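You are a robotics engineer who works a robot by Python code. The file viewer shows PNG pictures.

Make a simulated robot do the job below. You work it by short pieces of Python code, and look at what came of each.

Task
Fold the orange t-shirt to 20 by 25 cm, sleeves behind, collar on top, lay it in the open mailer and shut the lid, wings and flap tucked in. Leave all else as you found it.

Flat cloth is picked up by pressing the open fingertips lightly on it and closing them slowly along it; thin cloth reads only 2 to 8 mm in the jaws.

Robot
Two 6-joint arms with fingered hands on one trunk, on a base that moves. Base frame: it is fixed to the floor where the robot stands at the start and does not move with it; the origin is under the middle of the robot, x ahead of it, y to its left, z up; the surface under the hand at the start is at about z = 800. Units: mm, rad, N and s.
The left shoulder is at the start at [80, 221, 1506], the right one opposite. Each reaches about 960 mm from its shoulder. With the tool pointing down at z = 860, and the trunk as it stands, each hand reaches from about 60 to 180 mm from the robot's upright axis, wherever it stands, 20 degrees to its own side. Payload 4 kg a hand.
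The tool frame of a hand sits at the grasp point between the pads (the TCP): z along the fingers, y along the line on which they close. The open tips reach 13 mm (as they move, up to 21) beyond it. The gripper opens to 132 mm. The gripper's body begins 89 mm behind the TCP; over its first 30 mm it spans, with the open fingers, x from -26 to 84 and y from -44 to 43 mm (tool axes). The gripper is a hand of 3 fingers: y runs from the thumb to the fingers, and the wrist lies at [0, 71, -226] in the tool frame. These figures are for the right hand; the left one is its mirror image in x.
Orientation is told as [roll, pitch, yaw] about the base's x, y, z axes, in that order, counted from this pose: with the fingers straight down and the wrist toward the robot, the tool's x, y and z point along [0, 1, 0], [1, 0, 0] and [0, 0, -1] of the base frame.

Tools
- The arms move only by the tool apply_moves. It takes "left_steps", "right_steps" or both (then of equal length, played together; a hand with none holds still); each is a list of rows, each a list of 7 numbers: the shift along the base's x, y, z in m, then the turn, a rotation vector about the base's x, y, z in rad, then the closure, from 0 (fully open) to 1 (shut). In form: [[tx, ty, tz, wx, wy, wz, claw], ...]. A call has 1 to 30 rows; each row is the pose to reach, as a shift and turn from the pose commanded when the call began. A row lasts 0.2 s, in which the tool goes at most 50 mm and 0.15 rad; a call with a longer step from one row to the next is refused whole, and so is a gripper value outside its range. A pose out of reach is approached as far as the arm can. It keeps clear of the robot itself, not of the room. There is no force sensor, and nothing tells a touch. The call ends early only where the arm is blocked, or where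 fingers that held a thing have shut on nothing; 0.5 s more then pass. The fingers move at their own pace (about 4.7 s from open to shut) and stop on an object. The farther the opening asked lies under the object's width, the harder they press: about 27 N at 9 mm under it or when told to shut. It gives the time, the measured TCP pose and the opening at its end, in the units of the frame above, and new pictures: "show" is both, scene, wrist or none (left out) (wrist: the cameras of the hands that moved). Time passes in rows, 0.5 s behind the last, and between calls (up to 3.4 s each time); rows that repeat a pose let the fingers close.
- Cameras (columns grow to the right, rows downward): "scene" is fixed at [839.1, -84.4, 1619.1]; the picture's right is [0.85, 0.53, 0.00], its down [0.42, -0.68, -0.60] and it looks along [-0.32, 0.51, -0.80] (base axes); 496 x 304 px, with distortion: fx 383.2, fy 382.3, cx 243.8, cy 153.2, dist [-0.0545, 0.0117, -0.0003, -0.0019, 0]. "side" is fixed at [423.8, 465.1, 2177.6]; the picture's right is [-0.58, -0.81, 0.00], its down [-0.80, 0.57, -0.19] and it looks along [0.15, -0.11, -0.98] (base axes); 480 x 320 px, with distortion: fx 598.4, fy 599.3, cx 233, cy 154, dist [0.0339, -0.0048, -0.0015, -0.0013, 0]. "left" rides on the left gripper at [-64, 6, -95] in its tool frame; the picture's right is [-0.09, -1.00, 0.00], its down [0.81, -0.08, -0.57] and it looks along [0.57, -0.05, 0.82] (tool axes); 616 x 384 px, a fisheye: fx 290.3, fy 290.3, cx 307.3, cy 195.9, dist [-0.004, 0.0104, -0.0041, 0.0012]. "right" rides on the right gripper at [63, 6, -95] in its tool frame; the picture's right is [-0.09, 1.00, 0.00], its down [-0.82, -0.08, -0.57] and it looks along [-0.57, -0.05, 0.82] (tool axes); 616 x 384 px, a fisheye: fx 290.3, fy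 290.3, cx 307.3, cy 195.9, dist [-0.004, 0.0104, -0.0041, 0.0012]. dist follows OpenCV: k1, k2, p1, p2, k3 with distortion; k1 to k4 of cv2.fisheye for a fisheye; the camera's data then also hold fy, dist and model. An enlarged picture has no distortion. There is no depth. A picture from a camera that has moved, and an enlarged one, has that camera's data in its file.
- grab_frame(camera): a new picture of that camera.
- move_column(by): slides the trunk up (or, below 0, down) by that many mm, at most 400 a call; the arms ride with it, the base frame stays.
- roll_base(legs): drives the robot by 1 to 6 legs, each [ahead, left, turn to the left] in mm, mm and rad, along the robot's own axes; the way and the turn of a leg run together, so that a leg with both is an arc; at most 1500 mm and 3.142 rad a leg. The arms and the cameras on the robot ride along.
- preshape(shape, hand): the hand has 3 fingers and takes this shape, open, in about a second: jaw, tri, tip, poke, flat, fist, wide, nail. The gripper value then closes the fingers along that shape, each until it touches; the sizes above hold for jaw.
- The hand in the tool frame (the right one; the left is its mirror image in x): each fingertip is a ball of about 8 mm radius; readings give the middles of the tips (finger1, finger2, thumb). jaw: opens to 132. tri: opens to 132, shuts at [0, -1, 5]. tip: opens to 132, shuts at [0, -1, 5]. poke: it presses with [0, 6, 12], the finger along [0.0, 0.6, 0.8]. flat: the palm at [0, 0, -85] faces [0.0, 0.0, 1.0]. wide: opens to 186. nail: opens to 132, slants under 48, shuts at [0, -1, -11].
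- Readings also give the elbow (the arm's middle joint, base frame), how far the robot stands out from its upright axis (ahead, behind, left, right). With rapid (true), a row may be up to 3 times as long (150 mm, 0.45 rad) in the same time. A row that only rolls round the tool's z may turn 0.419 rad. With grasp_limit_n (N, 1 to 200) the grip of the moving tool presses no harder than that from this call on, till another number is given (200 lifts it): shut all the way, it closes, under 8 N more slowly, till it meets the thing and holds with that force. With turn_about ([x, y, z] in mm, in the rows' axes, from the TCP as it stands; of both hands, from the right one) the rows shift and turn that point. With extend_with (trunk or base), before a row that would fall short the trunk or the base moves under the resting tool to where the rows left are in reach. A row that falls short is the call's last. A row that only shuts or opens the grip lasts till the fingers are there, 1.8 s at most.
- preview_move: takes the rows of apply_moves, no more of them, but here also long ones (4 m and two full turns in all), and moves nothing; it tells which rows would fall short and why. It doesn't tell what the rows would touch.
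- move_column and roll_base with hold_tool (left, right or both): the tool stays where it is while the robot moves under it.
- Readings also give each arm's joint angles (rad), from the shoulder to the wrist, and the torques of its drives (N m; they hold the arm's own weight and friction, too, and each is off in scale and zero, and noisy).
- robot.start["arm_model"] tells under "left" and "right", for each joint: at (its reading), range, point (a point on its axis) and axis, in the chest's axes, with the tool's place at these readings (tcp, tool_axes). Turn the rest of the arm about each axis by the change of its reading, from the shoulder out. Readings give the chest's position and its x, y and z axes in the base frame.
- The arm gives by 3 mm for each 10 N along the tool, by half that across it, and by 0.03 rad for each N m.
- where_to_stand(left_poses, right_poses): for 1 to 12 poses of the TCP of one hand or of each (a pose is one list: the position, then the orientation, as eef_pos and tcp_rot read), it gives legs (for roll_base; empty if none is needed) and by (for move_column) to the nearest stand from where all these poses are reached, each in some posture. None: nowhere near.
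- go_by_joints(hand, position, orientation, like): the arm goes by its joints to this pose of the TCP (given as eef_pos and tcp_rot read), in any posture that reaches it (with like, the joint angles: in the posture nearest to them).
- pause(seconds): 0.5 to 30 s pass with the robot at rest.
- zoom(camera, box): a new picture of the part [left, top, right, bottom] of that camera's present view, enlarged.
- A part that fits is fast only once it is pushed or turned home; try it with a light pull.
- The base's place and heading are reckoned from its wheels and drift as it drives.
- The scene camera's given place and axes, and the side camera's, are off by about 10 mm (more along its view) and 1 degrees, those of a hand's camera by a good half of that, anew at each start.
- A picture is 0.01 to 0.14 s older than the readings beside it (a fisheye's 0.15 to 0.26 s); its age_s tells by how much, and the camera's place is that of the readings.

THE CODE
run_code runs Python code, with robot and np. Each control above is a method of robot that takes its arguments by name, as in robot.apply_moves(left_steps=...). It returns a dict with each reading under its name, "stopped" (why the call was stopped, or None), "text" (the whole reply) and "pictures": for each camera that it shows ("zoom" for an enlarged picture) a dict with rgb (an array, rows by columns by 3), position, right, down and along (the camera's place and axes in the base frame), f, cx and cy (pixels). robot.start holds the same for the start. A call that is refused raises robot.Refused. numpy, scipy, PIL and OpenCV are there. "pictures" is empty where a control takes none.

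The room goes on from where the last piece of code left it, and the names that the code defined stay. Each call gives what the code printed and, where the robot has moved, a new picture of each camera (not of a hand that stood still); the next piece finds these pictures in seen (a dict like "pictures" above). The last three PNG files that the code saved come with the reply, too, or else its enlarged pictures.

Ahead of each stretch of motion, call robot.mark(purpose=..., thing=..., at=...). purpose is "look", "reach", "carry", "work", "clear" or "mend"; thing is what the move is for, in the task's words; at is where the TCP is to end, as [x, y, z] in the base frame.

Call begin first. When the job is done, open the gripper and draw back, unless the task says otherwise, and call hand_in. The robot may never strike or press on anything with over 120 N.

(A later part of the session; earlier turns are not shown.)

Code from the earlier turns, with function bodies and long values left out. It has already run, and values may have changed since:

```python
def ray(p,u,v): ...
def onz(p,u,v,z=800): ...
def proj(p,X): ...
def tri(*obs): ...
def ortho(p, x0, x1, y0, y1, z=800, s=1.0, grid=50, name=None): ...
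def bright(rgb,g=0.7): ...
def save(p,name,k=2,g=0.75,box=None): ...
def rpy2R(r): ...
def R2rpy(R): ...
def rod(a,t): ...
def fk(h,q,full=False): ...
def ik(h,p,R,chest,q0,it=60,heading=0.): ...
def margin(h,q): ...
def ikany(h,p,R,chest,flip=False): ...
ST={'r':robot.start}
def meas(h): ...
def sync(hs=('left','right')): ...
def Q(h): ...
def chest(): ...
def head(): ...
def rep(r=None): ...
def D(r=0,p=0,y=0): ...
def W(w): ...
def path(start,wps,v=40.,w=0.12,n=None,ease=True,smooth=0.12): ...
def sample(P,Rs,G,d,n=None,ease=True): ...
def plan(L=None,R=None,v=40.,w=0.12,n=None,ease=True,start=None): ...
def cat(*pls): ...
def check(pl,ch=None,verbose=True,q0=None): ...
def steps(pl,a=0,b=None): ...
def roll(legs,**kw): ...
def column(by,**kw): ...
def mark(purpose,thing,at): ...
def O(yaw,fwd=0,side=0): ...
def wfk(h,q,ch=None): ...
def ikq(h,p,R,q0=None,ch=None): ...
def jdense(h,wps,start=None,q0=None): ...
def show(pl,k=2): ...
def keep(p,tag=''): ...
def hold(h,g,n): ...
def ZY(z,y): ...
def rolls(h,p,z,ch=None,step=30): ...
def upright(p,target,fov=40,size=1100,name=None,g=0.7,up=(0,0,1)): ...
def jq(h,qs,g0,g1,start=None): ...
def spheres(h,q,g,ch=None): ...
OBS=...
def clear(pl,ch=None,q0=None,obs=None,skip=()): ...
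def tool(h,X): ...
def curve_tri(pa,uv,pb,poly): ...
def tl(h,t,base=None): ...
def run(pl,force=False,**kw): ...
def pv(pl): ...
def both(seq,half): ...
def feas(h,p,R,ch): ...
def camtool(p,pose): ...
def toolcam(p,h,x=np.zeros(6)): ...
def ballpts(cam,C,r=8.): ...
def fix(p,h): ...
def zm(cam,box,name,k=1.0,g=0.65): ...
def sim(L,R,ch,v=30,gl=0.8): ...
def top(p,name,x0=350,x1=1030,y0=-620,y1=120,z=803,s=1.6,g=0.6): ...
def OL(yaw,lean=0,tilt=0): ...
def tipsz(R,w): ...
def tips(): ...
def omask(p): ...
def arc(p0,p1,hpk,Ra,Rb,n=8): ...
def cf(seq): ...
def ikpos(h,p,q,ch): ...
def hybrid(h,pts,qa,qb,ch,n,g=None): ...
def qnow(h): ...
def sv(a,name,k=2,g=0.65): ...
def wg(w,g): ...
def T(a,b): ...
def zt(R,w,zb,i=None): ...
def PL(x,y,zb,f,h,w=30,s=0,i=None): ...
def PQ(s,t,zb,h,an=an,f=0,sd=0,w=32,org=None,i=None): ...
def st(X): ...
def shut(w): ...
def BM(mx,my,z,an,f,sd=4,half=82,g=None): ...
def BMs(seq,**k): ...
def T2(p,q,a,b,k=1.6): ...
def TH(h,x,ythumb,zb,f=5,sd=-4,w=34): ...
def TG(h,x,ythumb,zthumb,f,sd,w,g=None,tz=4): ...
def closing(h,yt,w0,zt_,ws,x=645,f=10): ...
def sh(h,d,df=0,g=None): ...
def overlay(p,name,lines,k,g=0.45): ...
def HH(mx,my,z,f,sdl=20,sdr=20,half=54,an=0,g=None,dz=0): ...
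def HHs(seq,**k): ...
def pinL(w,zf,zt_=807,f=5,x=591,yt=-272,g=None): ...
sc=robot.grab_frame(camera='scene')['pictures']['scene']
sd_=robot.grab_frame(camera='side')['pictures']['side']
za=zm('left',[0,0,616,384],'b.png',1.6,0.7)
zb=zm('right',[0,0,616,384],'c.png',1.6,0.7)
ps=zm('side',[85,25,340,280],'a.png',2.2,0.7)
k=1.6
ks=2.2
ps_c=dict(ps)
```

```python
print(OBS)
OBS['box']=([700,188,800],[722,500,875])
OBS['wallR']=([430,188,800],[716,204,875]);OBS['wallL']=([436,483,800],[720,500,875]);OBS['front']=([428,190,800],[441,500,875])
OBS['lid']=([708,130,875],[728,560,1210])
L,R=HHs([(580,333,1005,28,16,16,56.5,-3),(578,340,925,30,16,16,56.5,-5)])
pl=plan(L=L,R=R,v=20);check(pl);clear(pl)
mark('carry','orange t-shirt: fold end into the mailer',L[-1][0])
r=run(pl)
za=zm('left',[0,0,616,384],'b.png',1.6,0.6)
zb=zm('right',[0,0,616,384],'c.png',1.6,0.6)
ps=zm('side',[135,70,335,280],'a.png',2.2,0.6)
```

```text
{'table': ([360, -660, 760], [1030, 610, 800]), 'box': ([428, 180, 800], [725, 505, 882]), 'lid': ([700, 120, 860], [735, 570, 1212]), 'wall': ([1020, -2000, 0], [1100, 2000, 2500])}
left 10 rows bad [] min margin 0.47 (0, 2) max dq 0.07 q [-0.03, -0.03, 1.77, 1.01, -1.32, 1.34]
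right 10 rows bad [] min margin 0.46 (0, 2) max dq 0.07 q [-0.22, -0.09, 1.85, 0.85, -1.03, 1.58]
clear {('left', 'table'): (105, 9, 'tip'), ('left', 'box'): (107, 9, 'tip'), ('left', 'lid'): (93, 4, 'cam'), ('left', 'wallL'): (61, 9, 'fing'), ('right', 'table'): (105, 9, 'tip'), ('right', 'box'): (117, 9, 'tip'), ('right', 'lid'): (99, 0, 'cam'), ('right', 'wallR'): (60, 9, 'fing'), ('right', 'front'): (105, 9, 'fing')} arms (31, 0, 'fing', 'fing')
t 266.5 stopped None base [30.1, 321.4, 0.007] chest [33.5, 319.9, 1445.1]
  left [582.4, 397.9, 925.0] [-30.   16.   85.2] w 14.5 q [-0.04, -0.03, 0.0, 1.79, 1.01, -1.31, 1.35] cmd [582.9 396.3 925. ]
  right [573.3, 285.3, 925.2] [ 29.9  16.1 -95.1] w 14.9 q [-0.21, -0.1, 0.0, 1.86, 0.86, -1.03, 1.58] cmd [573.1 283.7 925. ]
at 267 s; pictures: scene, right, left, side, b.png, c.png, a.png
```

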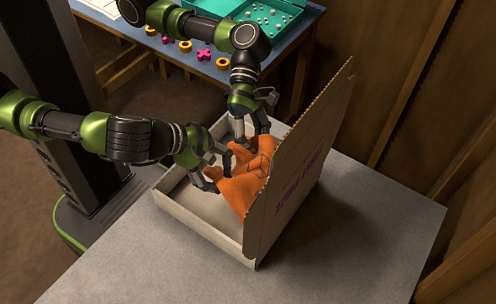

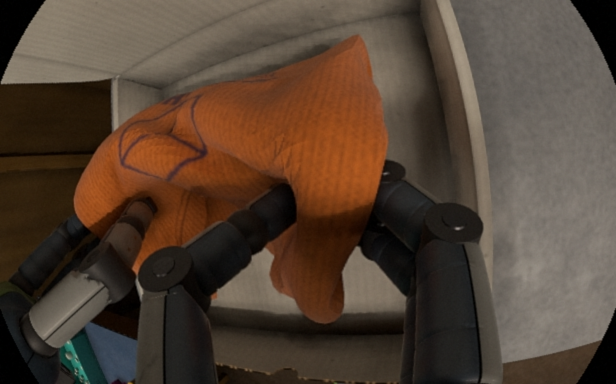

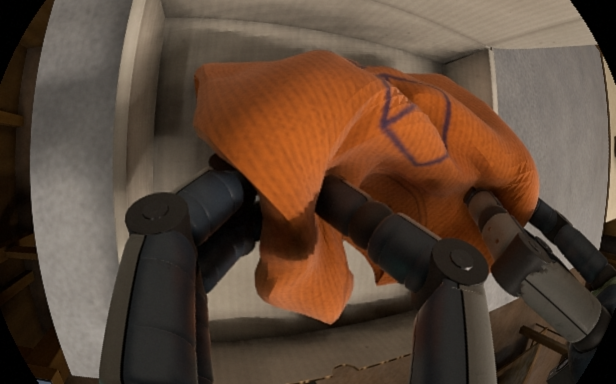

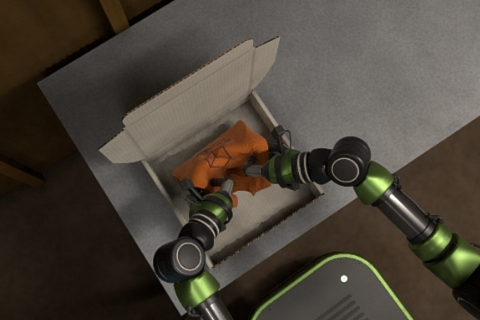

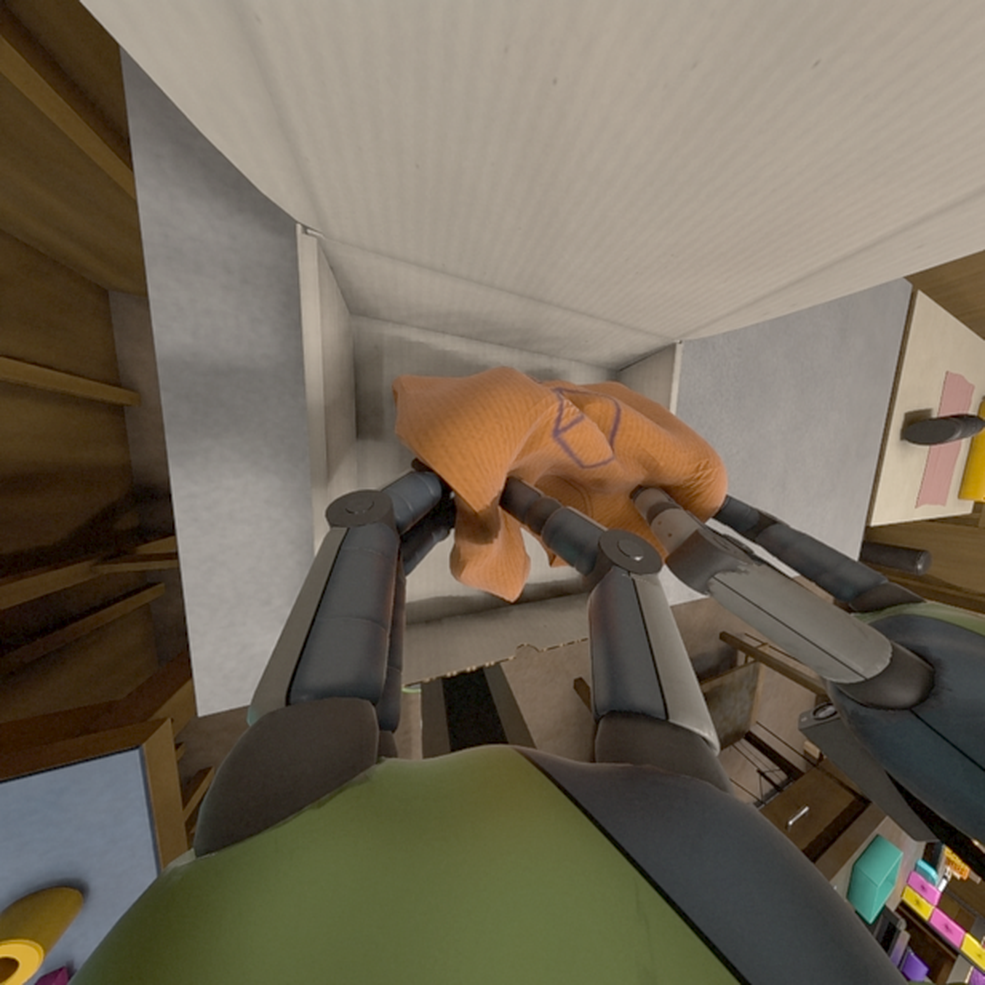

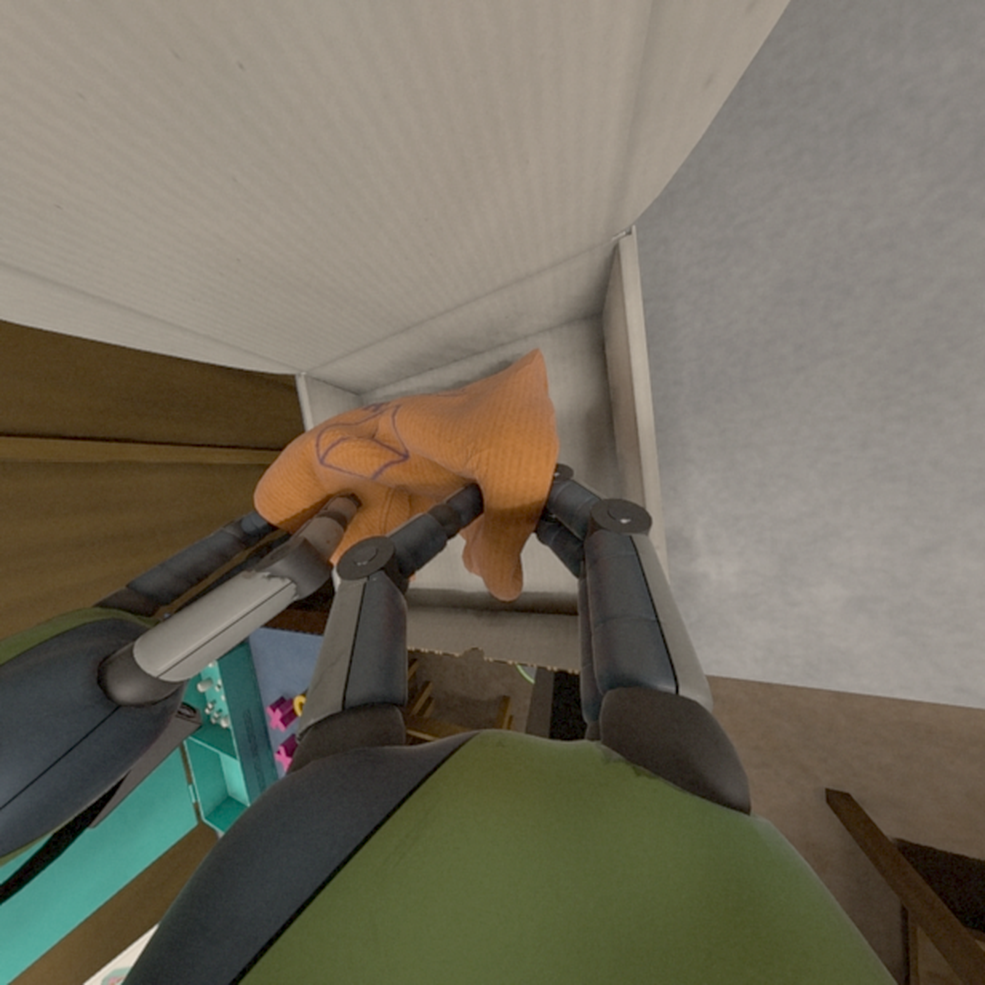

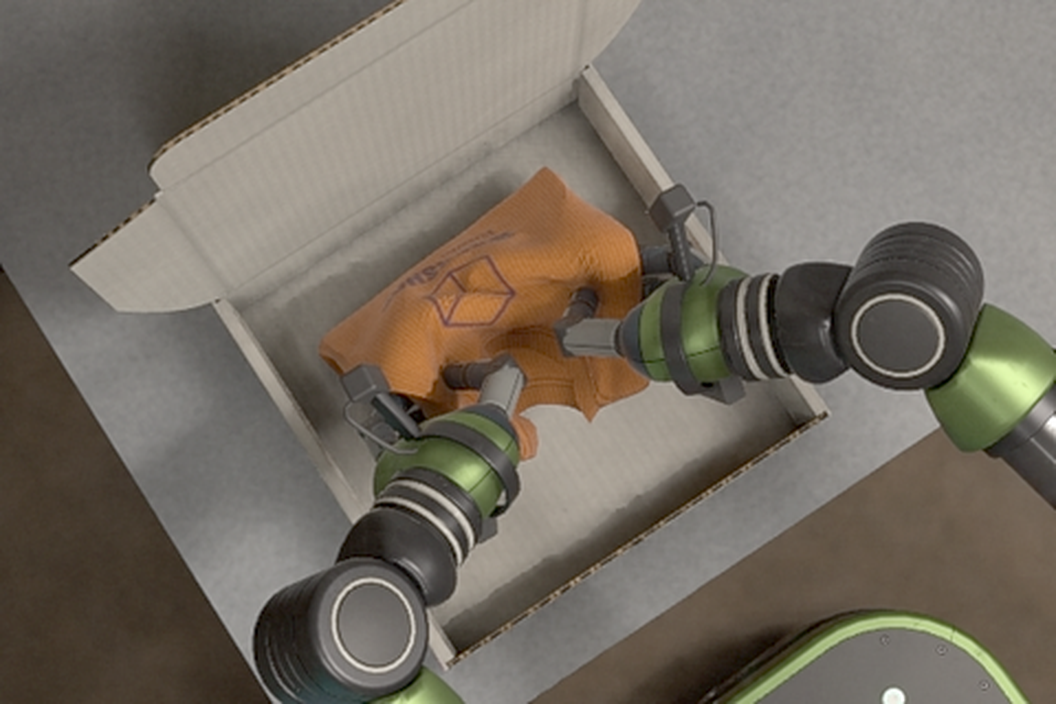

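```python
k=1.6;ks=2.2;ps_c=dict(ps);ps_c['position']=np.array(ps['position'])-[7,6,0]
print('BL inner top',tri((za,317/k,238/k),(zb,305/k,377/k)),'BL outer',tri((za,296/k,225/k),(zb,295/k,375/k)))
print('BR inner top',tri((za,676/k,344/k),(zb,619/k,243/k)),'BR outer',tri((za,682/k,343/k),(zb,636/k,226/k)))
print('BL floor',tri((za,352/k,314/k),(zb,358/k,395/k)),'BR floor',tri((za,615/k,371/k),(zb,602/k,315/k)))
print('notch',tri((za,527/k,645/k),(zb,476/k,649/k)))
print('fold R',tri((ps_c,545/ks,166/ks),(zb,538/k,349/k)),'fold L',tri((ps_c,319/ks,350/ks),(za,395/k,378/k)))
BOXPICS=(za,zb,ps)
z1=zm('left',[280,340,400,384],'b.png',1.4,0.7);z2=zm('right',[220,340,340,384],'c.png',1.4,0.7)
```

```text
BL inner top (array([718.2, 483.9, 867.2]), [2.4, 2.4]) BL outer (array([720.6, 492.2, 870.3]), [1.5, 1.5])
BR inner top (array([711.2, 198.1, 866.9]), [0.5, 0.5]) BR outer (array([715. , 188.7, 866.7]), [0.7, 0.7])
BL floor (array([715.8, 481.2, 807. ]), [1.4, 1.4]) BR floor (array([712.2, 199. , 796.7]), [0.9, 0.9])
notch (array([434.1, 345.7, 862.1]), [0.4, 0.4])
fold R (array([679.2, 252.6, 845.6]), [3.1, 3.1]) fold L (array([671.6, 449. , 810.6]), [2.1, 2.1])
at 267 s; pictures: b.png, c.png
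```

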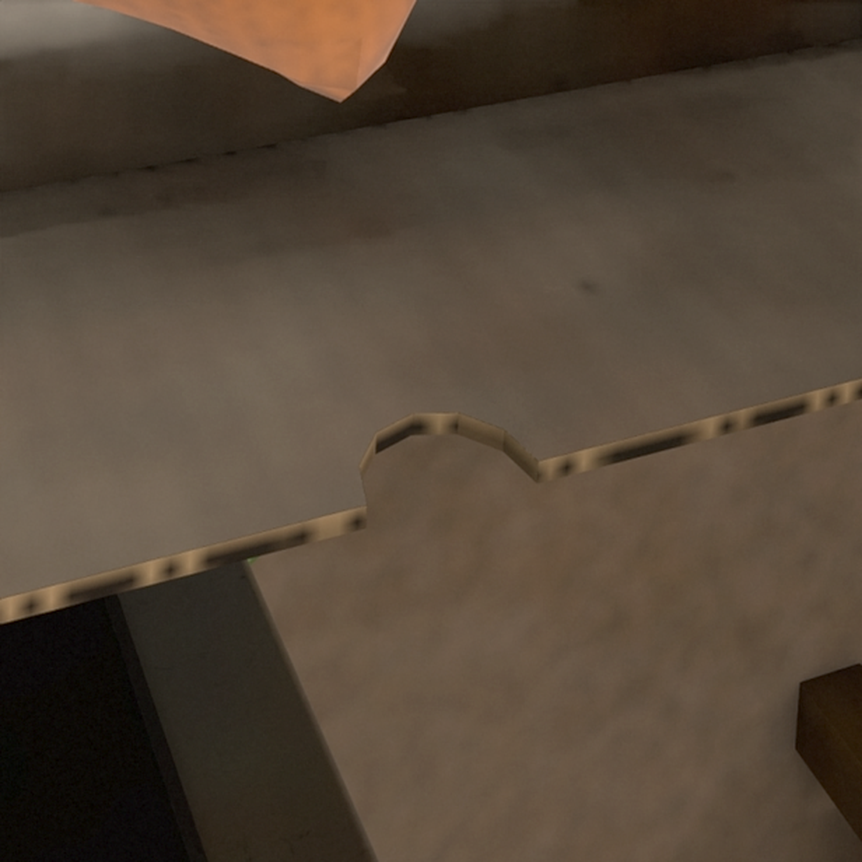

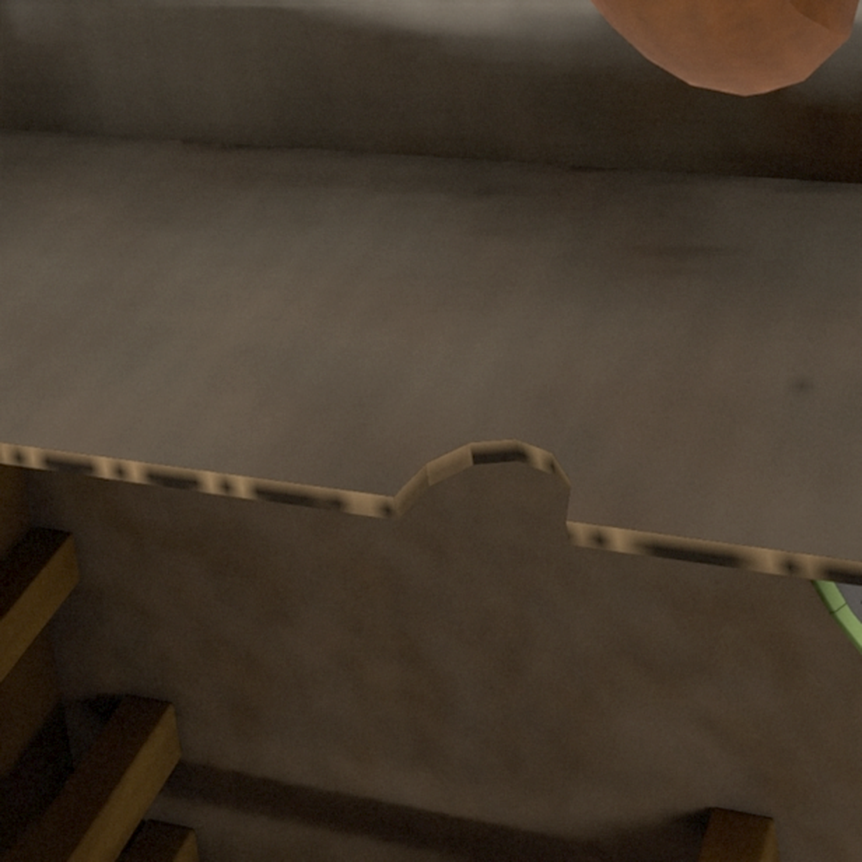

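```python
k=1.4
for n,a,b in (('notch L inner',(366,507),(394,497)),('notch L outer',(367,527),(395,517)),('notch R inner',(540,461),(569,522)),('notch R outer',(540,482),(569,544))):
    print(n,T2(z1,z2,a,b,k))
L,R=HHs([(582,337,897,28,16,16,56.5,-4),(556,338,858,20,15,15,56.5,-4),(533,339,830,10,14,15,56.5,-3)])
pl=plan(L=L,R=R,v=16);check(pl);clear(pl)
mark('carry','orange t-shirt: lay it flat in the mailer',L[-1][0])
r=run(pl)
za=zm('left',[0,0,616,384],'b.png',1.6,0.6)
zb=zm('right',[0,0,616,384],'c.png',1.6,0.6)
ps=zm('side',[135,70,335,280],'a.png',2.2,0.6)
```

```text
notch L inner ([431.7, 359.1, 867.2], [0.1, 0.1])
notch L outer ([429.6, 359.1, 867.7], [0.1, 0.1])
notch R inner ([431.4, 336.3, 867.4], [0.3, 0.3])
notch R outer ([429.1, 336.6, 867.9], [0.3, 0.3])
left 10 rows bad [] min margin 0.58 (9, 4) max dq 0.04 q [-0.06, 0.04, 1.51, 0.95, -1.43, 1.44]
right 10 rows bad [] min margin 0.74 (0, 2) max dq 0.05 q [-0.16, -0.01, 1.56, 0.94, -1.25, 1.57]
clear {('left', 'table'): (13, 9, 'tip'), ('left', 'box'): (95, 2, 'tip'), ('left', 'lid'): (89, 2, 'cam'), ('left', 'wallL'): (26, 9, 'fing'), ('left', 'front'): (58, 9, 'palm'), ('right', 'table'): (13, 9, 'tip'), ('right', 'box'): (104, 2, 'tip'), ('right', 'lid'): (102, 2, 'cam'), ('right', 'wallR'): (17, 9, 'fing'), ('right', 'front'): (50, 9, 'fing')} arms (31, 0, 'fing', 'fing')
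t 269.2 stopped None base [30.1, 321.4, 0.007] chest [33.8, 319.9, 1445.1]
  left [535.9, 396.6, 830.4] [-9.9 13.9 87.2] w 14.5 q [-0.06, 0.04, 0.0, 1.52, 0.95, -1.43, 1.45] cmd [536.  395.4 830. ]
  right [529.7, 284.0, 830.7] [ 10.   14.8 -93. ] w 14.9 q [-0.16, -0.01, 0.0, 1.57, 0.94, -1.25, 1.58] cmd [530.  282.6 830. ]
at 269 s; pictures: scene, right, left, side, b.png, c.png, a.png
```

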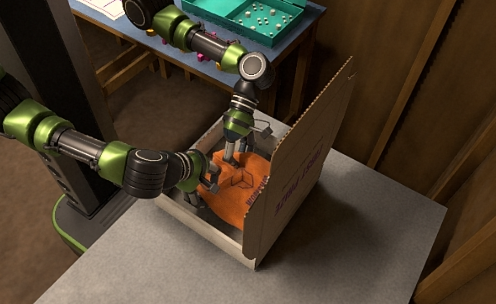

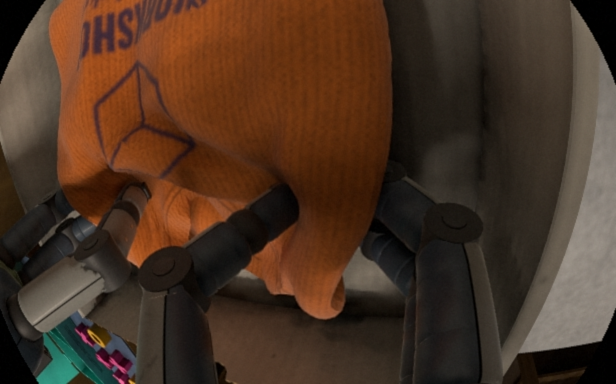

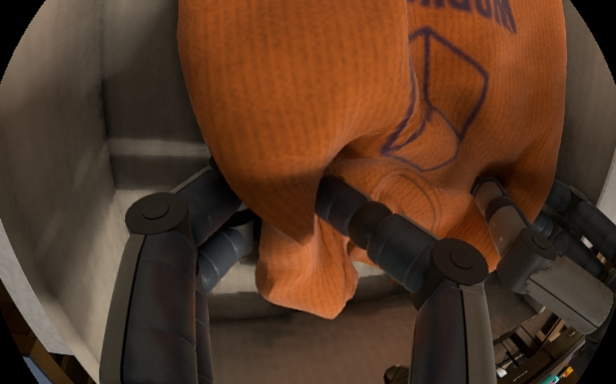

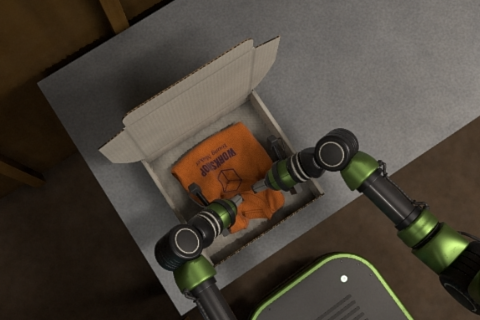

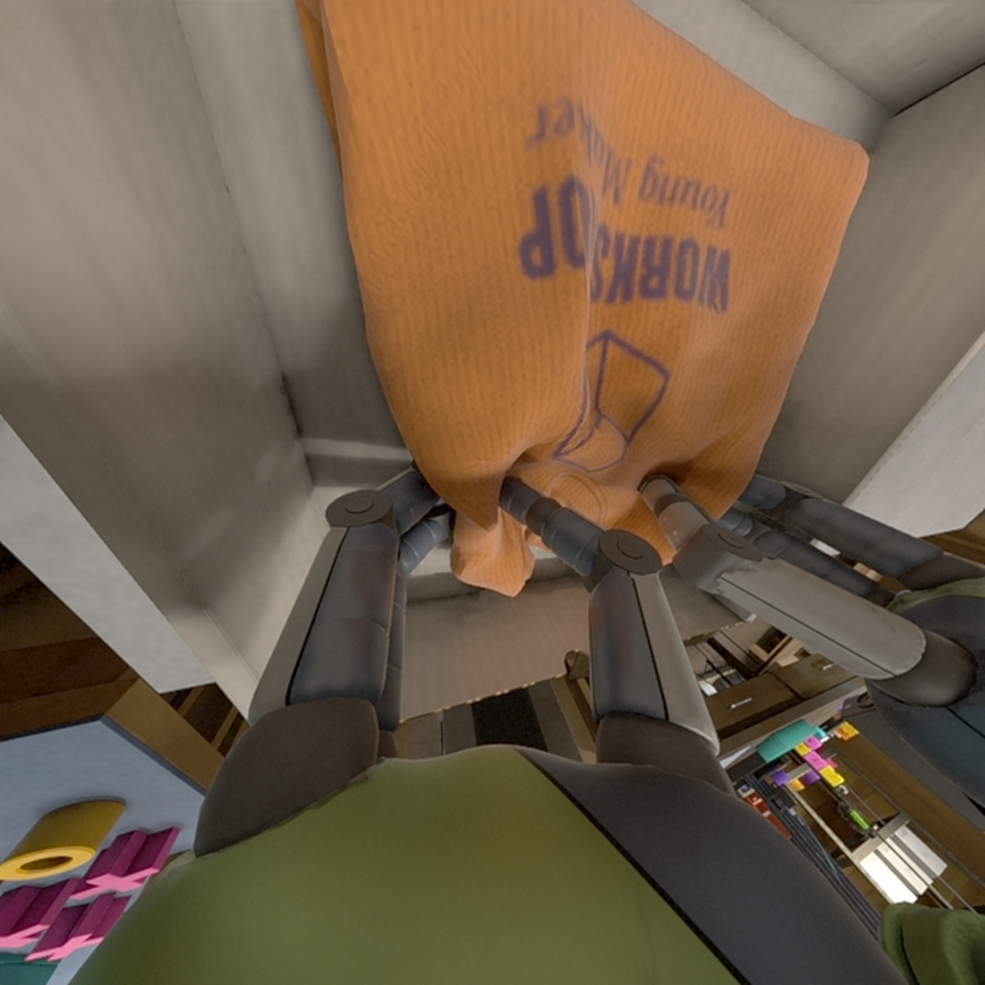

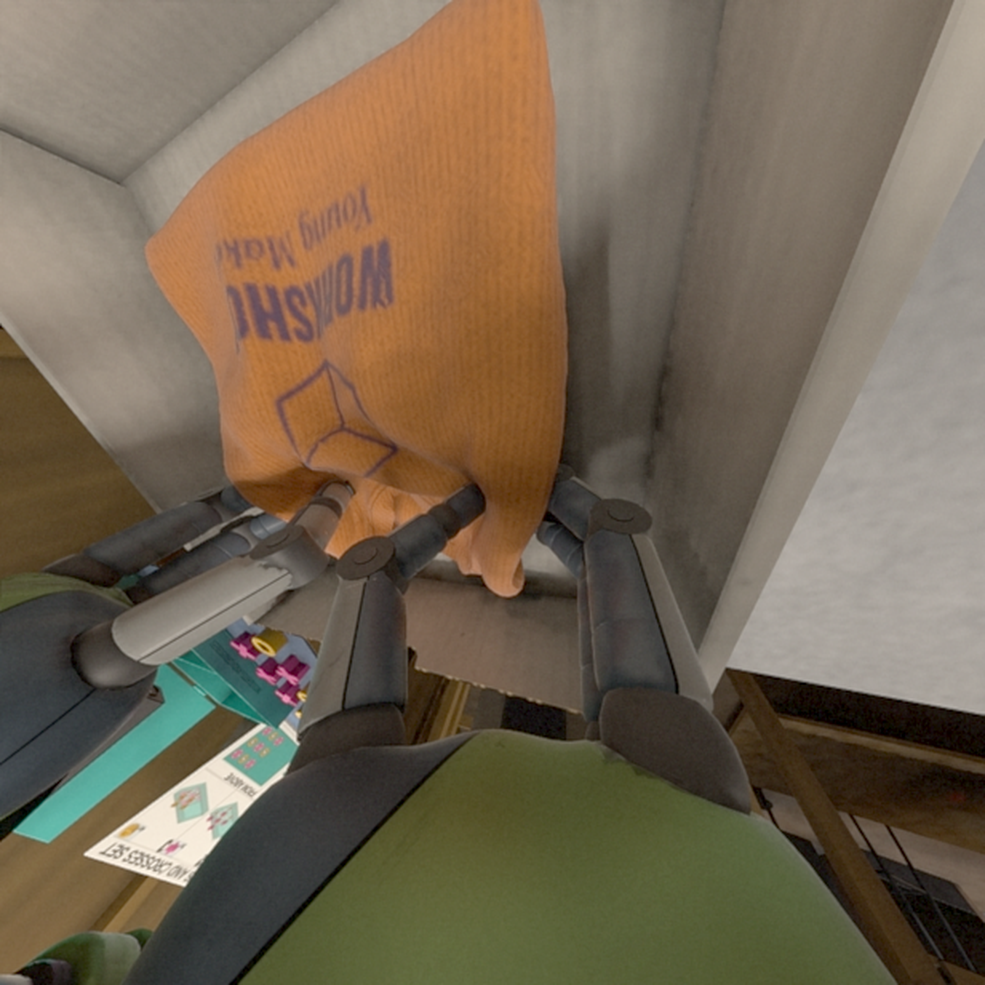

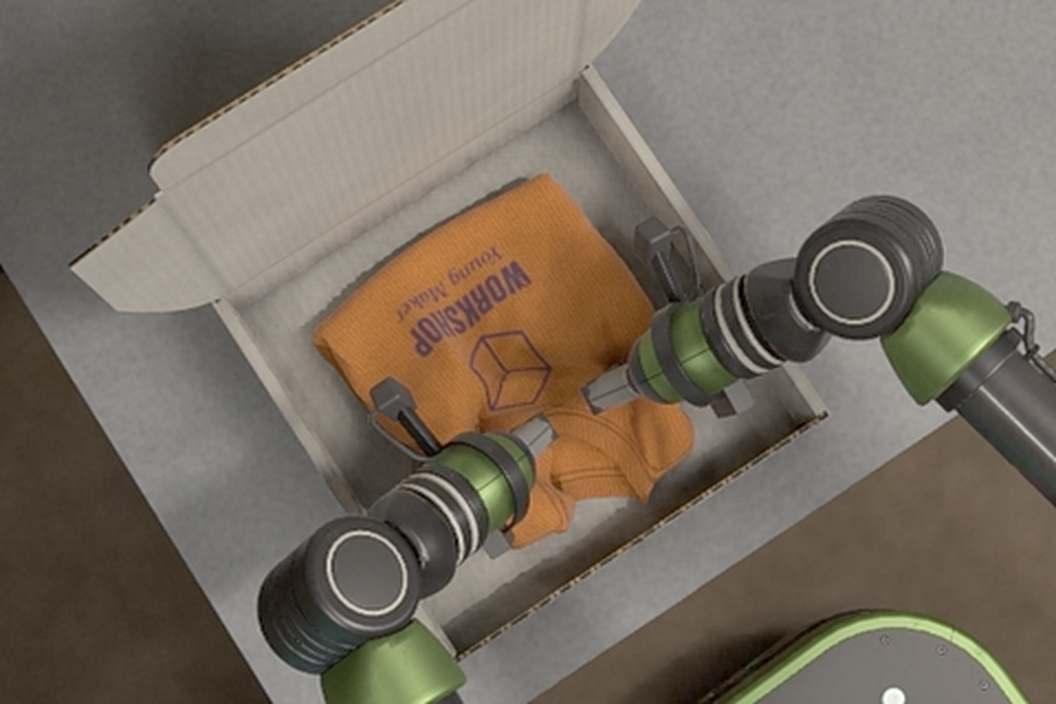

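```python
ks=2.2
# calibrate the side camera on the mailer's rim
ref=[((219,300),(718.2,483.9+4,868)),((588,68),(713,194,868)),((828,414),(426,196,868)),((459,660),(433,499,868))]
for uv,X in ref: print(np.round(onz(ps,uv[0]/ks,uv[1]/ks,868),1),X)
ps_c=dict(ps);ps_c['position']=np.array(ps['position'])-[12,6,0]
for n,(uu,vv,z) in dict(fL=(313,338,820),fR=(549,174,825),fM=(420,232,820),tipR=(645,503,812),shR=(692,445,820),tipL=(570,522,815),shL=(515,548,815)).items():
    print(n,np.round(onz(ps_c,uu/ks,vv/ks,z),1))
k=1.6
print('fold R',tri((ps_c,549/ks,174/ks),(za,866/k,152/k)),'fold L',tri((ps_c,313/ks,338/ks),(zb,146/k,250/k)))
print('apex',T2(za,zb,(610,332),(328,363)))
```

```text
[734.9 488.5 868. ] (718.2, 487.9, 868)
[722.3 196.1 868. ] (713, 194, 868)
[440.  206.3 868. ] (426, 196, 868)
[451.1 494.2 868. ] (433, 499, 868)
fL [675.  445.8 820. ]
fR [674.  247.9 825. ]
fM [693.2 343.7 820. ]
tipR [452.5 326.7 812. ]
shR [465.3 278.5 820. ]
tipL [471.5 375.8 815. ]
shL [478.8 416.1 815. ]
fold R (array([674.6, 248.9, 828.1]), [1.3, 1.3]) fold L (array([671.4, 446.6, 827.2]), [2.2, 2.2])
apex ([604.9, 353.8, 833.1], [1.5, 1.5])
at 269 s; pictures: none, as the robot has not moved
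```

```python
def TGa(h,x,ythumb,zthumb,f,sd,w,an=-2,g=None):
    R=rod([0,0,1],np.radians(an))@(O(90,f,-sd) if h=='left' else O(-90,f,sd))
    t=R@np.array([0,-w/2-9,4])
    return (np.array([x-t[0],ythumb-t[1],zthumb+8-t[2]]),R,W(w) if g is None else g)
OBS['wallR']=([426,190,800],[716,203,869]);OBS['wallL']=([432,486,800],[720,500,869]);OBS['front']=([426,190,800],[434,500,869]);OBS['box']=([712,188,800],[722,500,869])
L1=[TGa('left',534,385,819,8,11,16),TGa('left',534,386,819,6,6,42)];R1=[TGa('right',529,302,819,8,11,16),TGa('right',529,301,819,6,5,42)]
p1=plan(L=L1[:1],R=R1[:1],n=2,ease=False);p2_=plan(L=L1[1:],R=R1[1:],n=6,ease=False,start=p1)
L2=[TGa('left',534,390,860,6,4,42),TGa('left',545,410,935,18,8,42)];R2=[TGa('right',529,298,860,6,3,42),TGa('right',540,280,935,18,8,42)]
p3_=plan(L=L2,R=R2,v=22,start=p2_)
pl=cat(p1,p2_,p3_);check(pl);clear(pl)
mark('clear','orange t-shirt: let go in the mailer',L2[-1][0])
r=run(pl)
za=zm('left',[0,0,616,384],'b.png',1.6,0.6)
zb=zm('right',[0,0,616,384],'c.png',1.6,0.6)
ps=zm('side',[135,70,335,280],'a.png',2.2,0.6)
```

```text
left 16 rows bad [] min margin 0.43 (15, 4) max dq 0.07 q [0.0, -0.01, 1.91, 0.85, -1.58, 1.59]
right 16 rows bad [] min margin 0.57 (11, 4) max dq 0.07 q [-0.15, -0.05, 1.95, 0.76, -1.43, 1.74]
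clear {('left', 'table'): (10, 1, 'tip'), ('left', 'box'): (119, 7, 'cam'), ('left', 'lid'): (98, 10, 'cam'), ('left', 'wallL'): (5, 8, 'fing'), ('left', 'front'): (67, 1, 'fing'), ('right', 'table'): (10, 1, 'tip'), ('right', 'lid'): (106, 10, 'cam'), ('right', 'wallR'): (4, 8, 'fing'), ('right', 'front'): (57, 0, 'fing')} arms (24, 1, 'fing', 'fing')
t 273.0 stopped None base [30.1, 321.4, 0.007] chest [33.5, 319.9, 1445.1]
  left [544.1, 441.9, 942.2] [-17.9   8.1  87.9] w 41.6 q [0.0, -0.02, 0.0, 1.92, 0.85, -1.58, 1.59] cmd [544.8 440.3 942.6]
  right [537.7, 251.2, 943.1] [ 18.1   7.9 -92. ] w 40.6 q [-0.15, -0.05, 0.0, 1.96, 0.75, -1.43, 1.74] cmd [537.7 249.8 942.6]
at 273 s; pictures: scene, right, left, side, b.png, c.png, a.png
```

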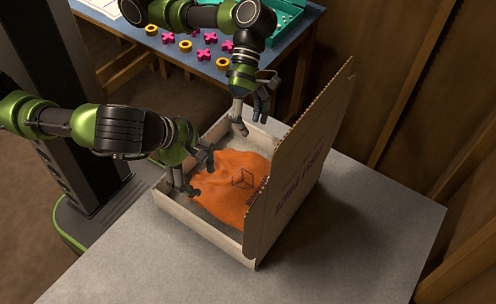

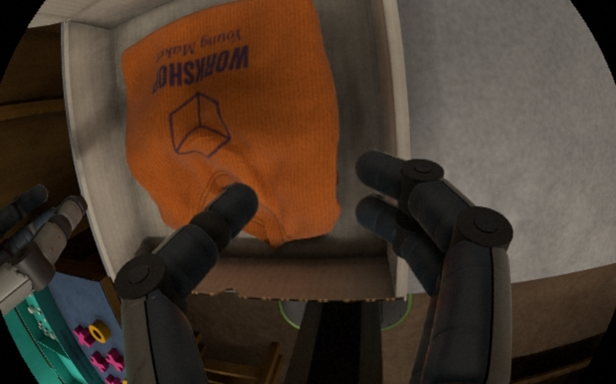

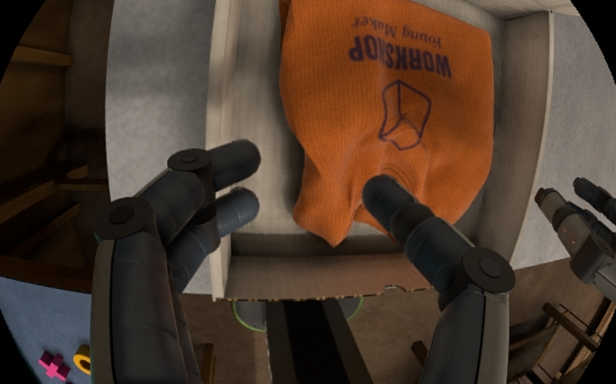

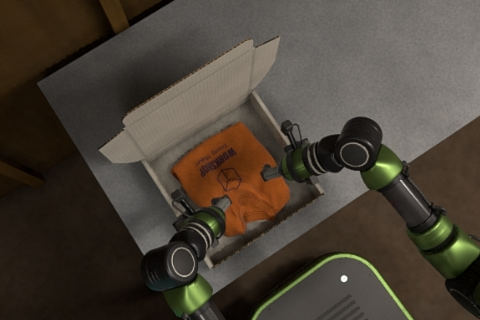

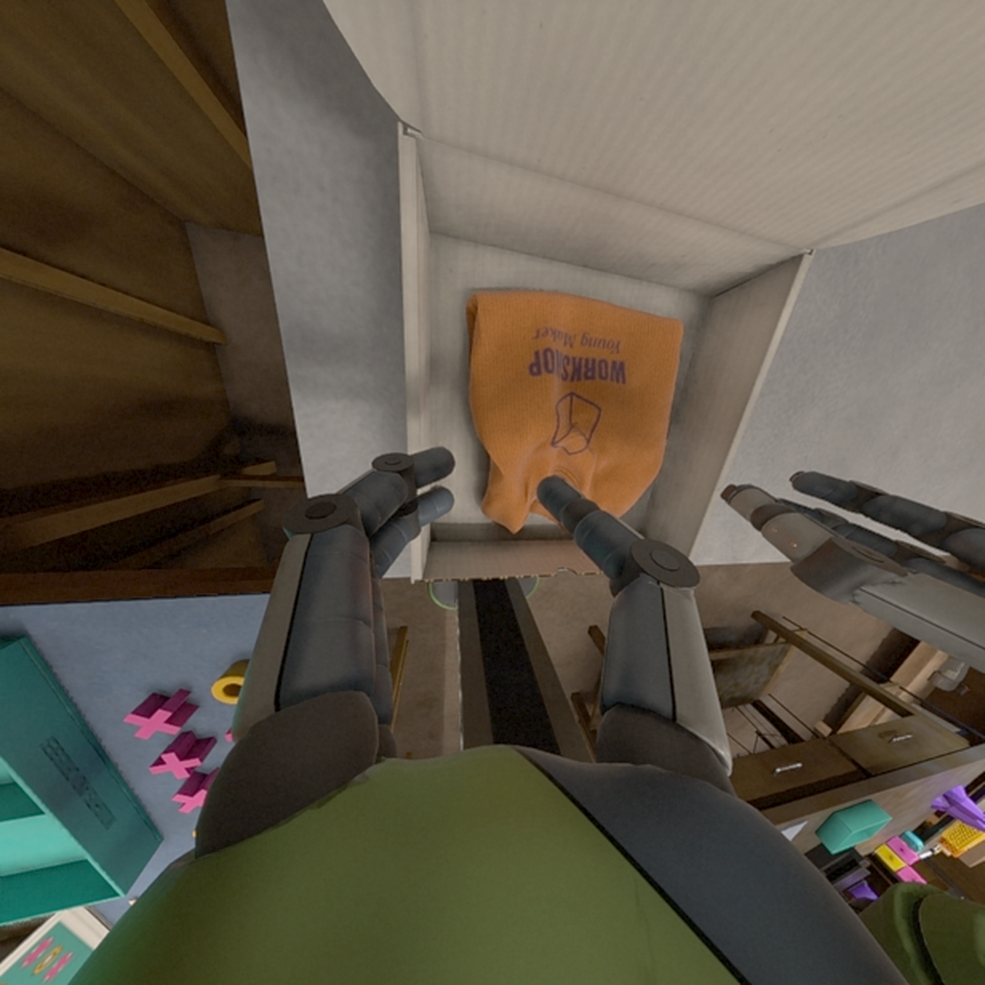

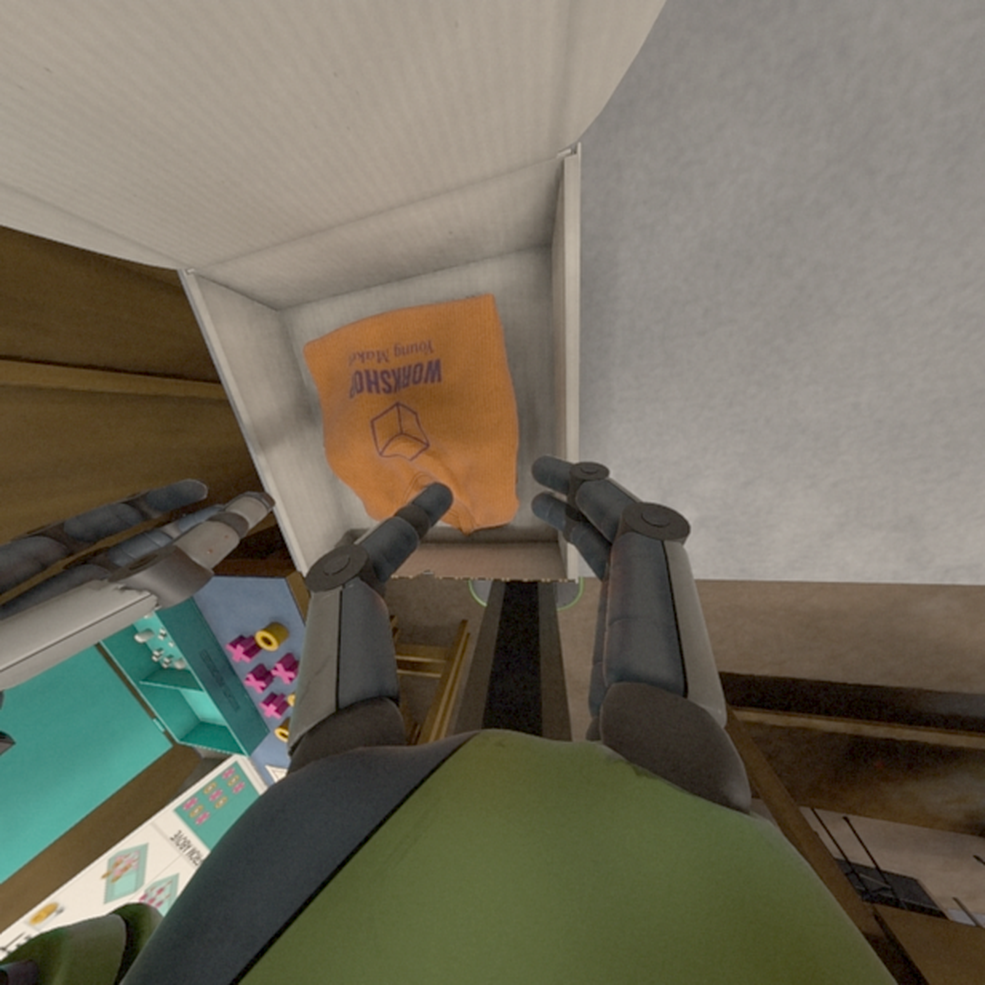

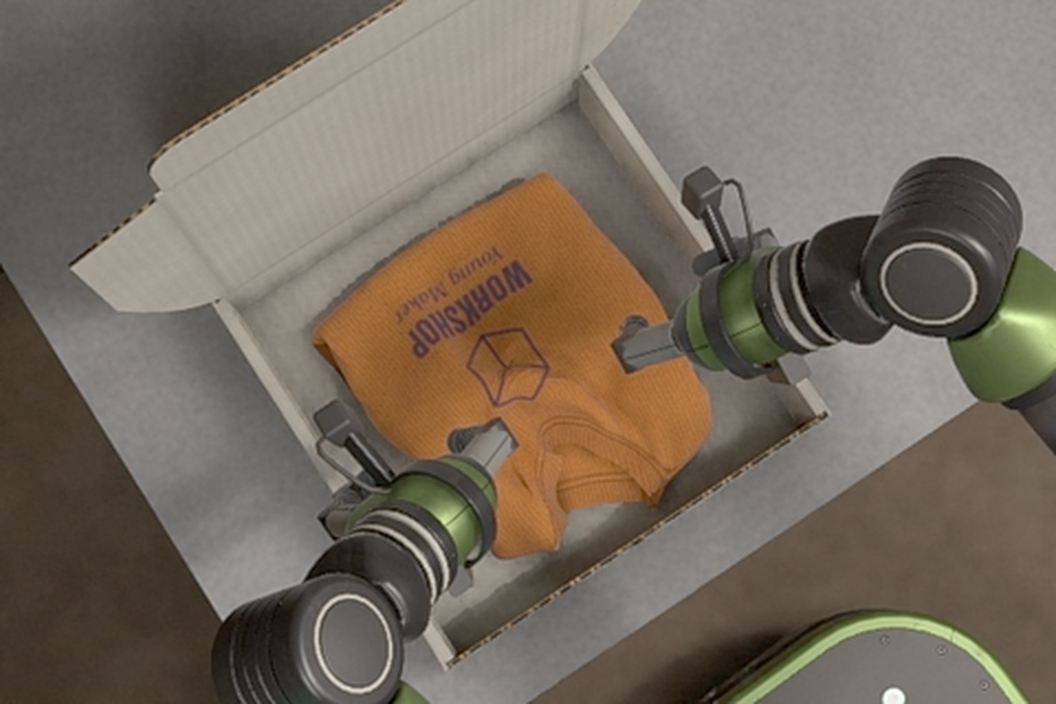

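```python
z1=zm('left',[260,0,520,260],'b.png',1.6,0.55)
z2=zm('right',[100,0,360,260],'c.png',1.6,0.55)
ps_c=dict(ps);ps_c['position']=np.array(ps['position'])-[14,4,0]
top(ps_c,'a.png',400,740,180,510,820,2.8)
```

```text
at 273 s; pictures: b.png, c.png, a.png
```

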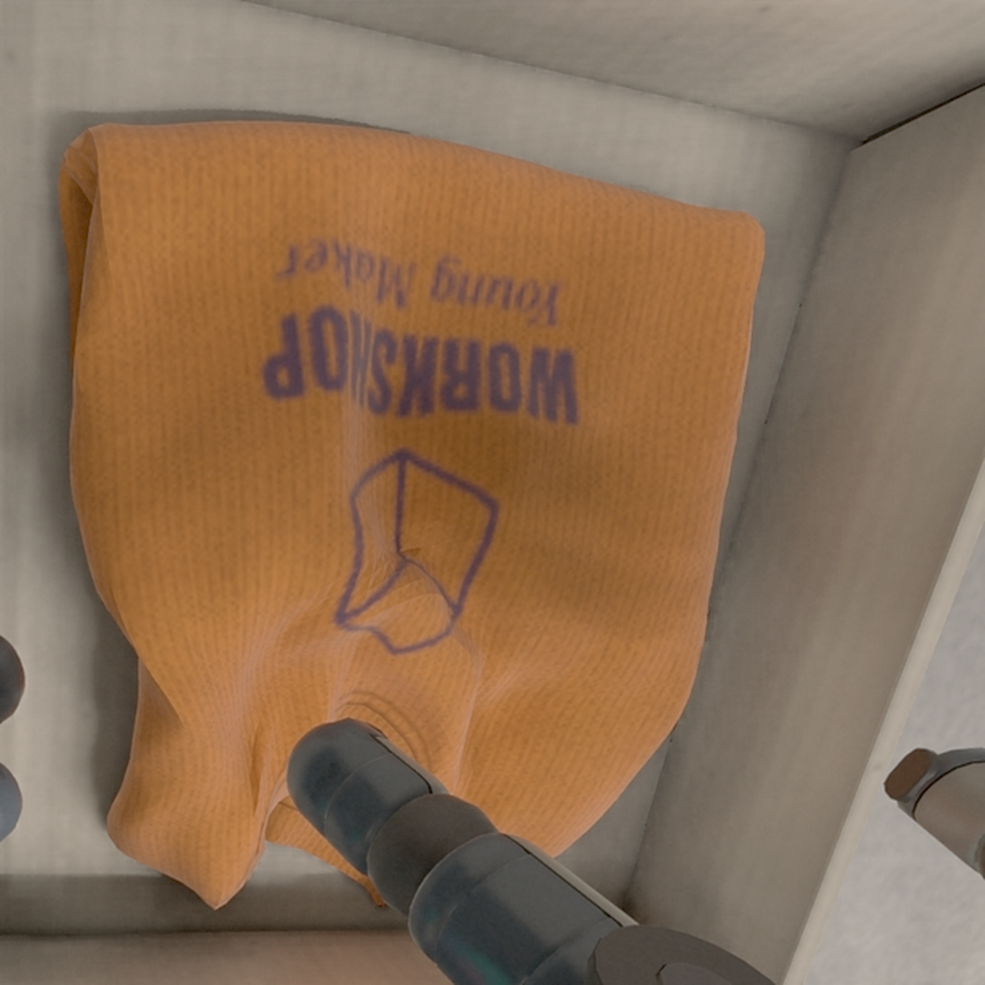

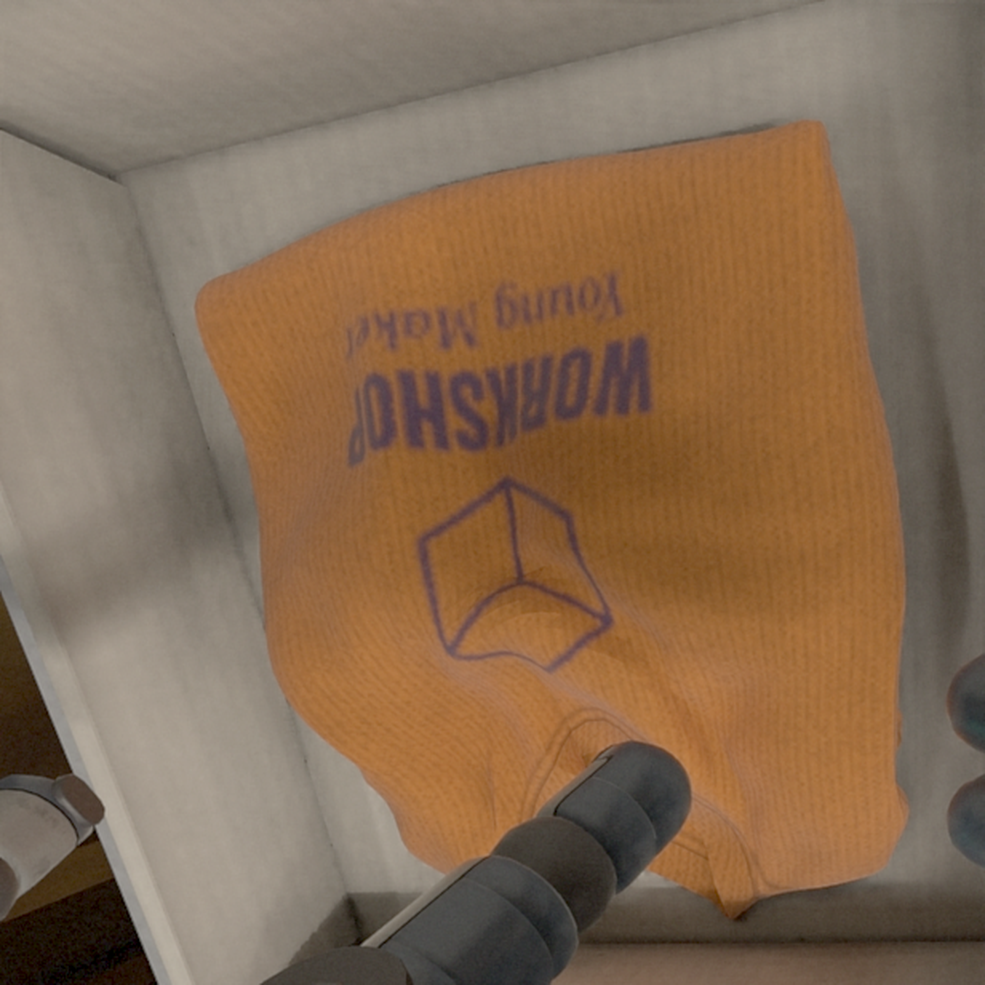

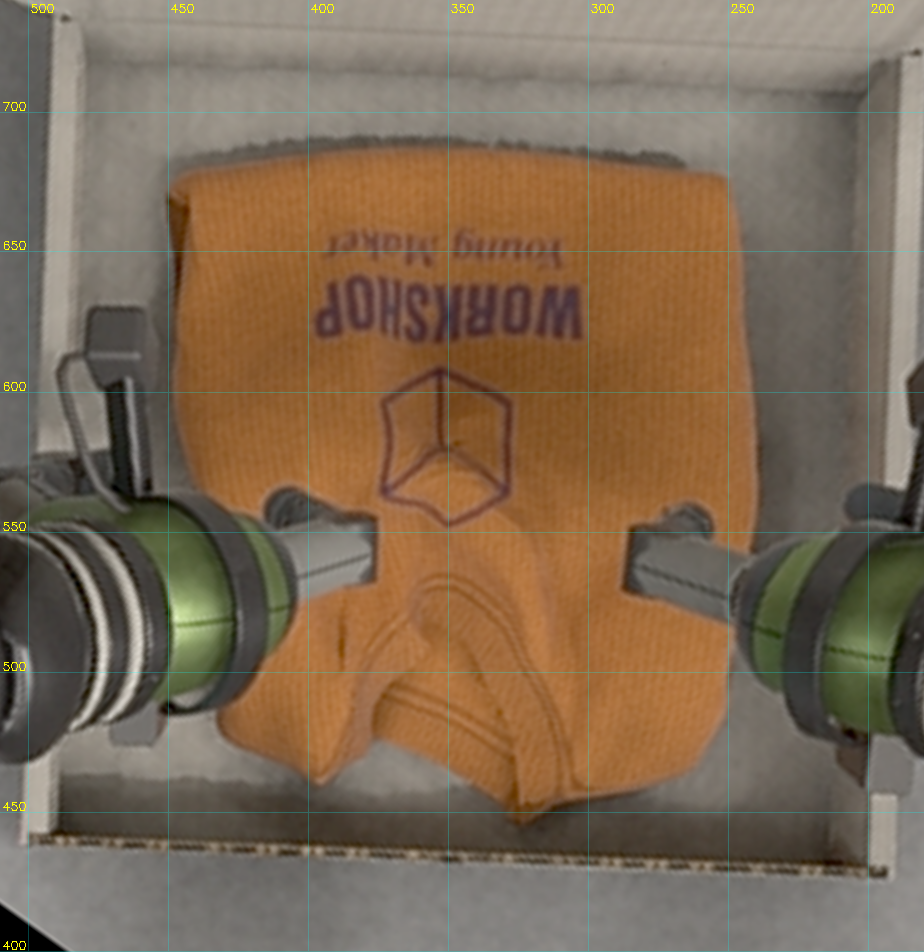

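```python
for n,a,b in (('apex',(403,455),(507,480)),('cubeL1',(353,495),(421,543)),('cubeL2',(339,623),(449,655)),('cubeB',(395,652),(551,668)),('cubeR2',(455,612),(611,621)),('cubeR1',(497,505),(567,517)),('ctr',(403,556),(521,580)),('P',(270,393),(352,462)),('W',(574,420),(650,409)),('fL',(85,135),(198,297)),('fR',(760,220),(822,122)),('tipR',(381,906),(734,917)),('neck',(365,692),(597,708))):
    print(n,T2(z1,z2,a,b))
ks=2.2;k=1.6
print('L point',tri((ps_c,556/ks,550/ks),(z1,217/k,908/k)),'L sh',tri((ps_c,498/ks,556/ks),(z1,110/k,828/k)))
z3=zm('left',[280,130,380,260],'b.png',1.5,0.5)
z4=zm('side',[215,175,285,245],'a.png',2.2,0.55)
z5=zm('scene',[180,135,275,230],'c.png',2.2,0.55)
```

```text
apex ([606.2, 354.1, 833.8], [0.4, 0.4])
cubeL1 ([592.2, 375.2, 850.5], [1.6, 1.6])
cubeL2 ([559.5, 374.8, 851.4], [0.8, 0.8])
cubeB ([550.8, 350.2, 839.4], [0.3, 0.3])
cubeR2 ([562.8, 329.9, 834.8], [0.6, 0.6])
cubeR1 ([593.1, 330.8, 847.6], [1.0, 1.0])
ctr ([578.1, 352.9, 840.5], [0.9, 0.9])
P ([617.1, 397.7, 840.8], [0.9, 0.9])
W ([618.1, 305.2, 837.9], [0.9, 0.9])
fL ([672.8, 446.8, 825.5], [1.5, 1.5])
fR ([677.0, 251.4, 828.0], [0.3, 0.3])
tipR ([444.6, 319.0, 801.7], [0.2, 0.2])
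neck ([534.1, 348.1, 819.6], [0.8, 0.8])
L point (array([459.7, 396.1, 827.7]), [1.0, 1.0]) L sh (array([479.8, 430. , 802. ]), [0.1, 0.1])
at 273 s; pictures: b.png, a.png, c.png
```

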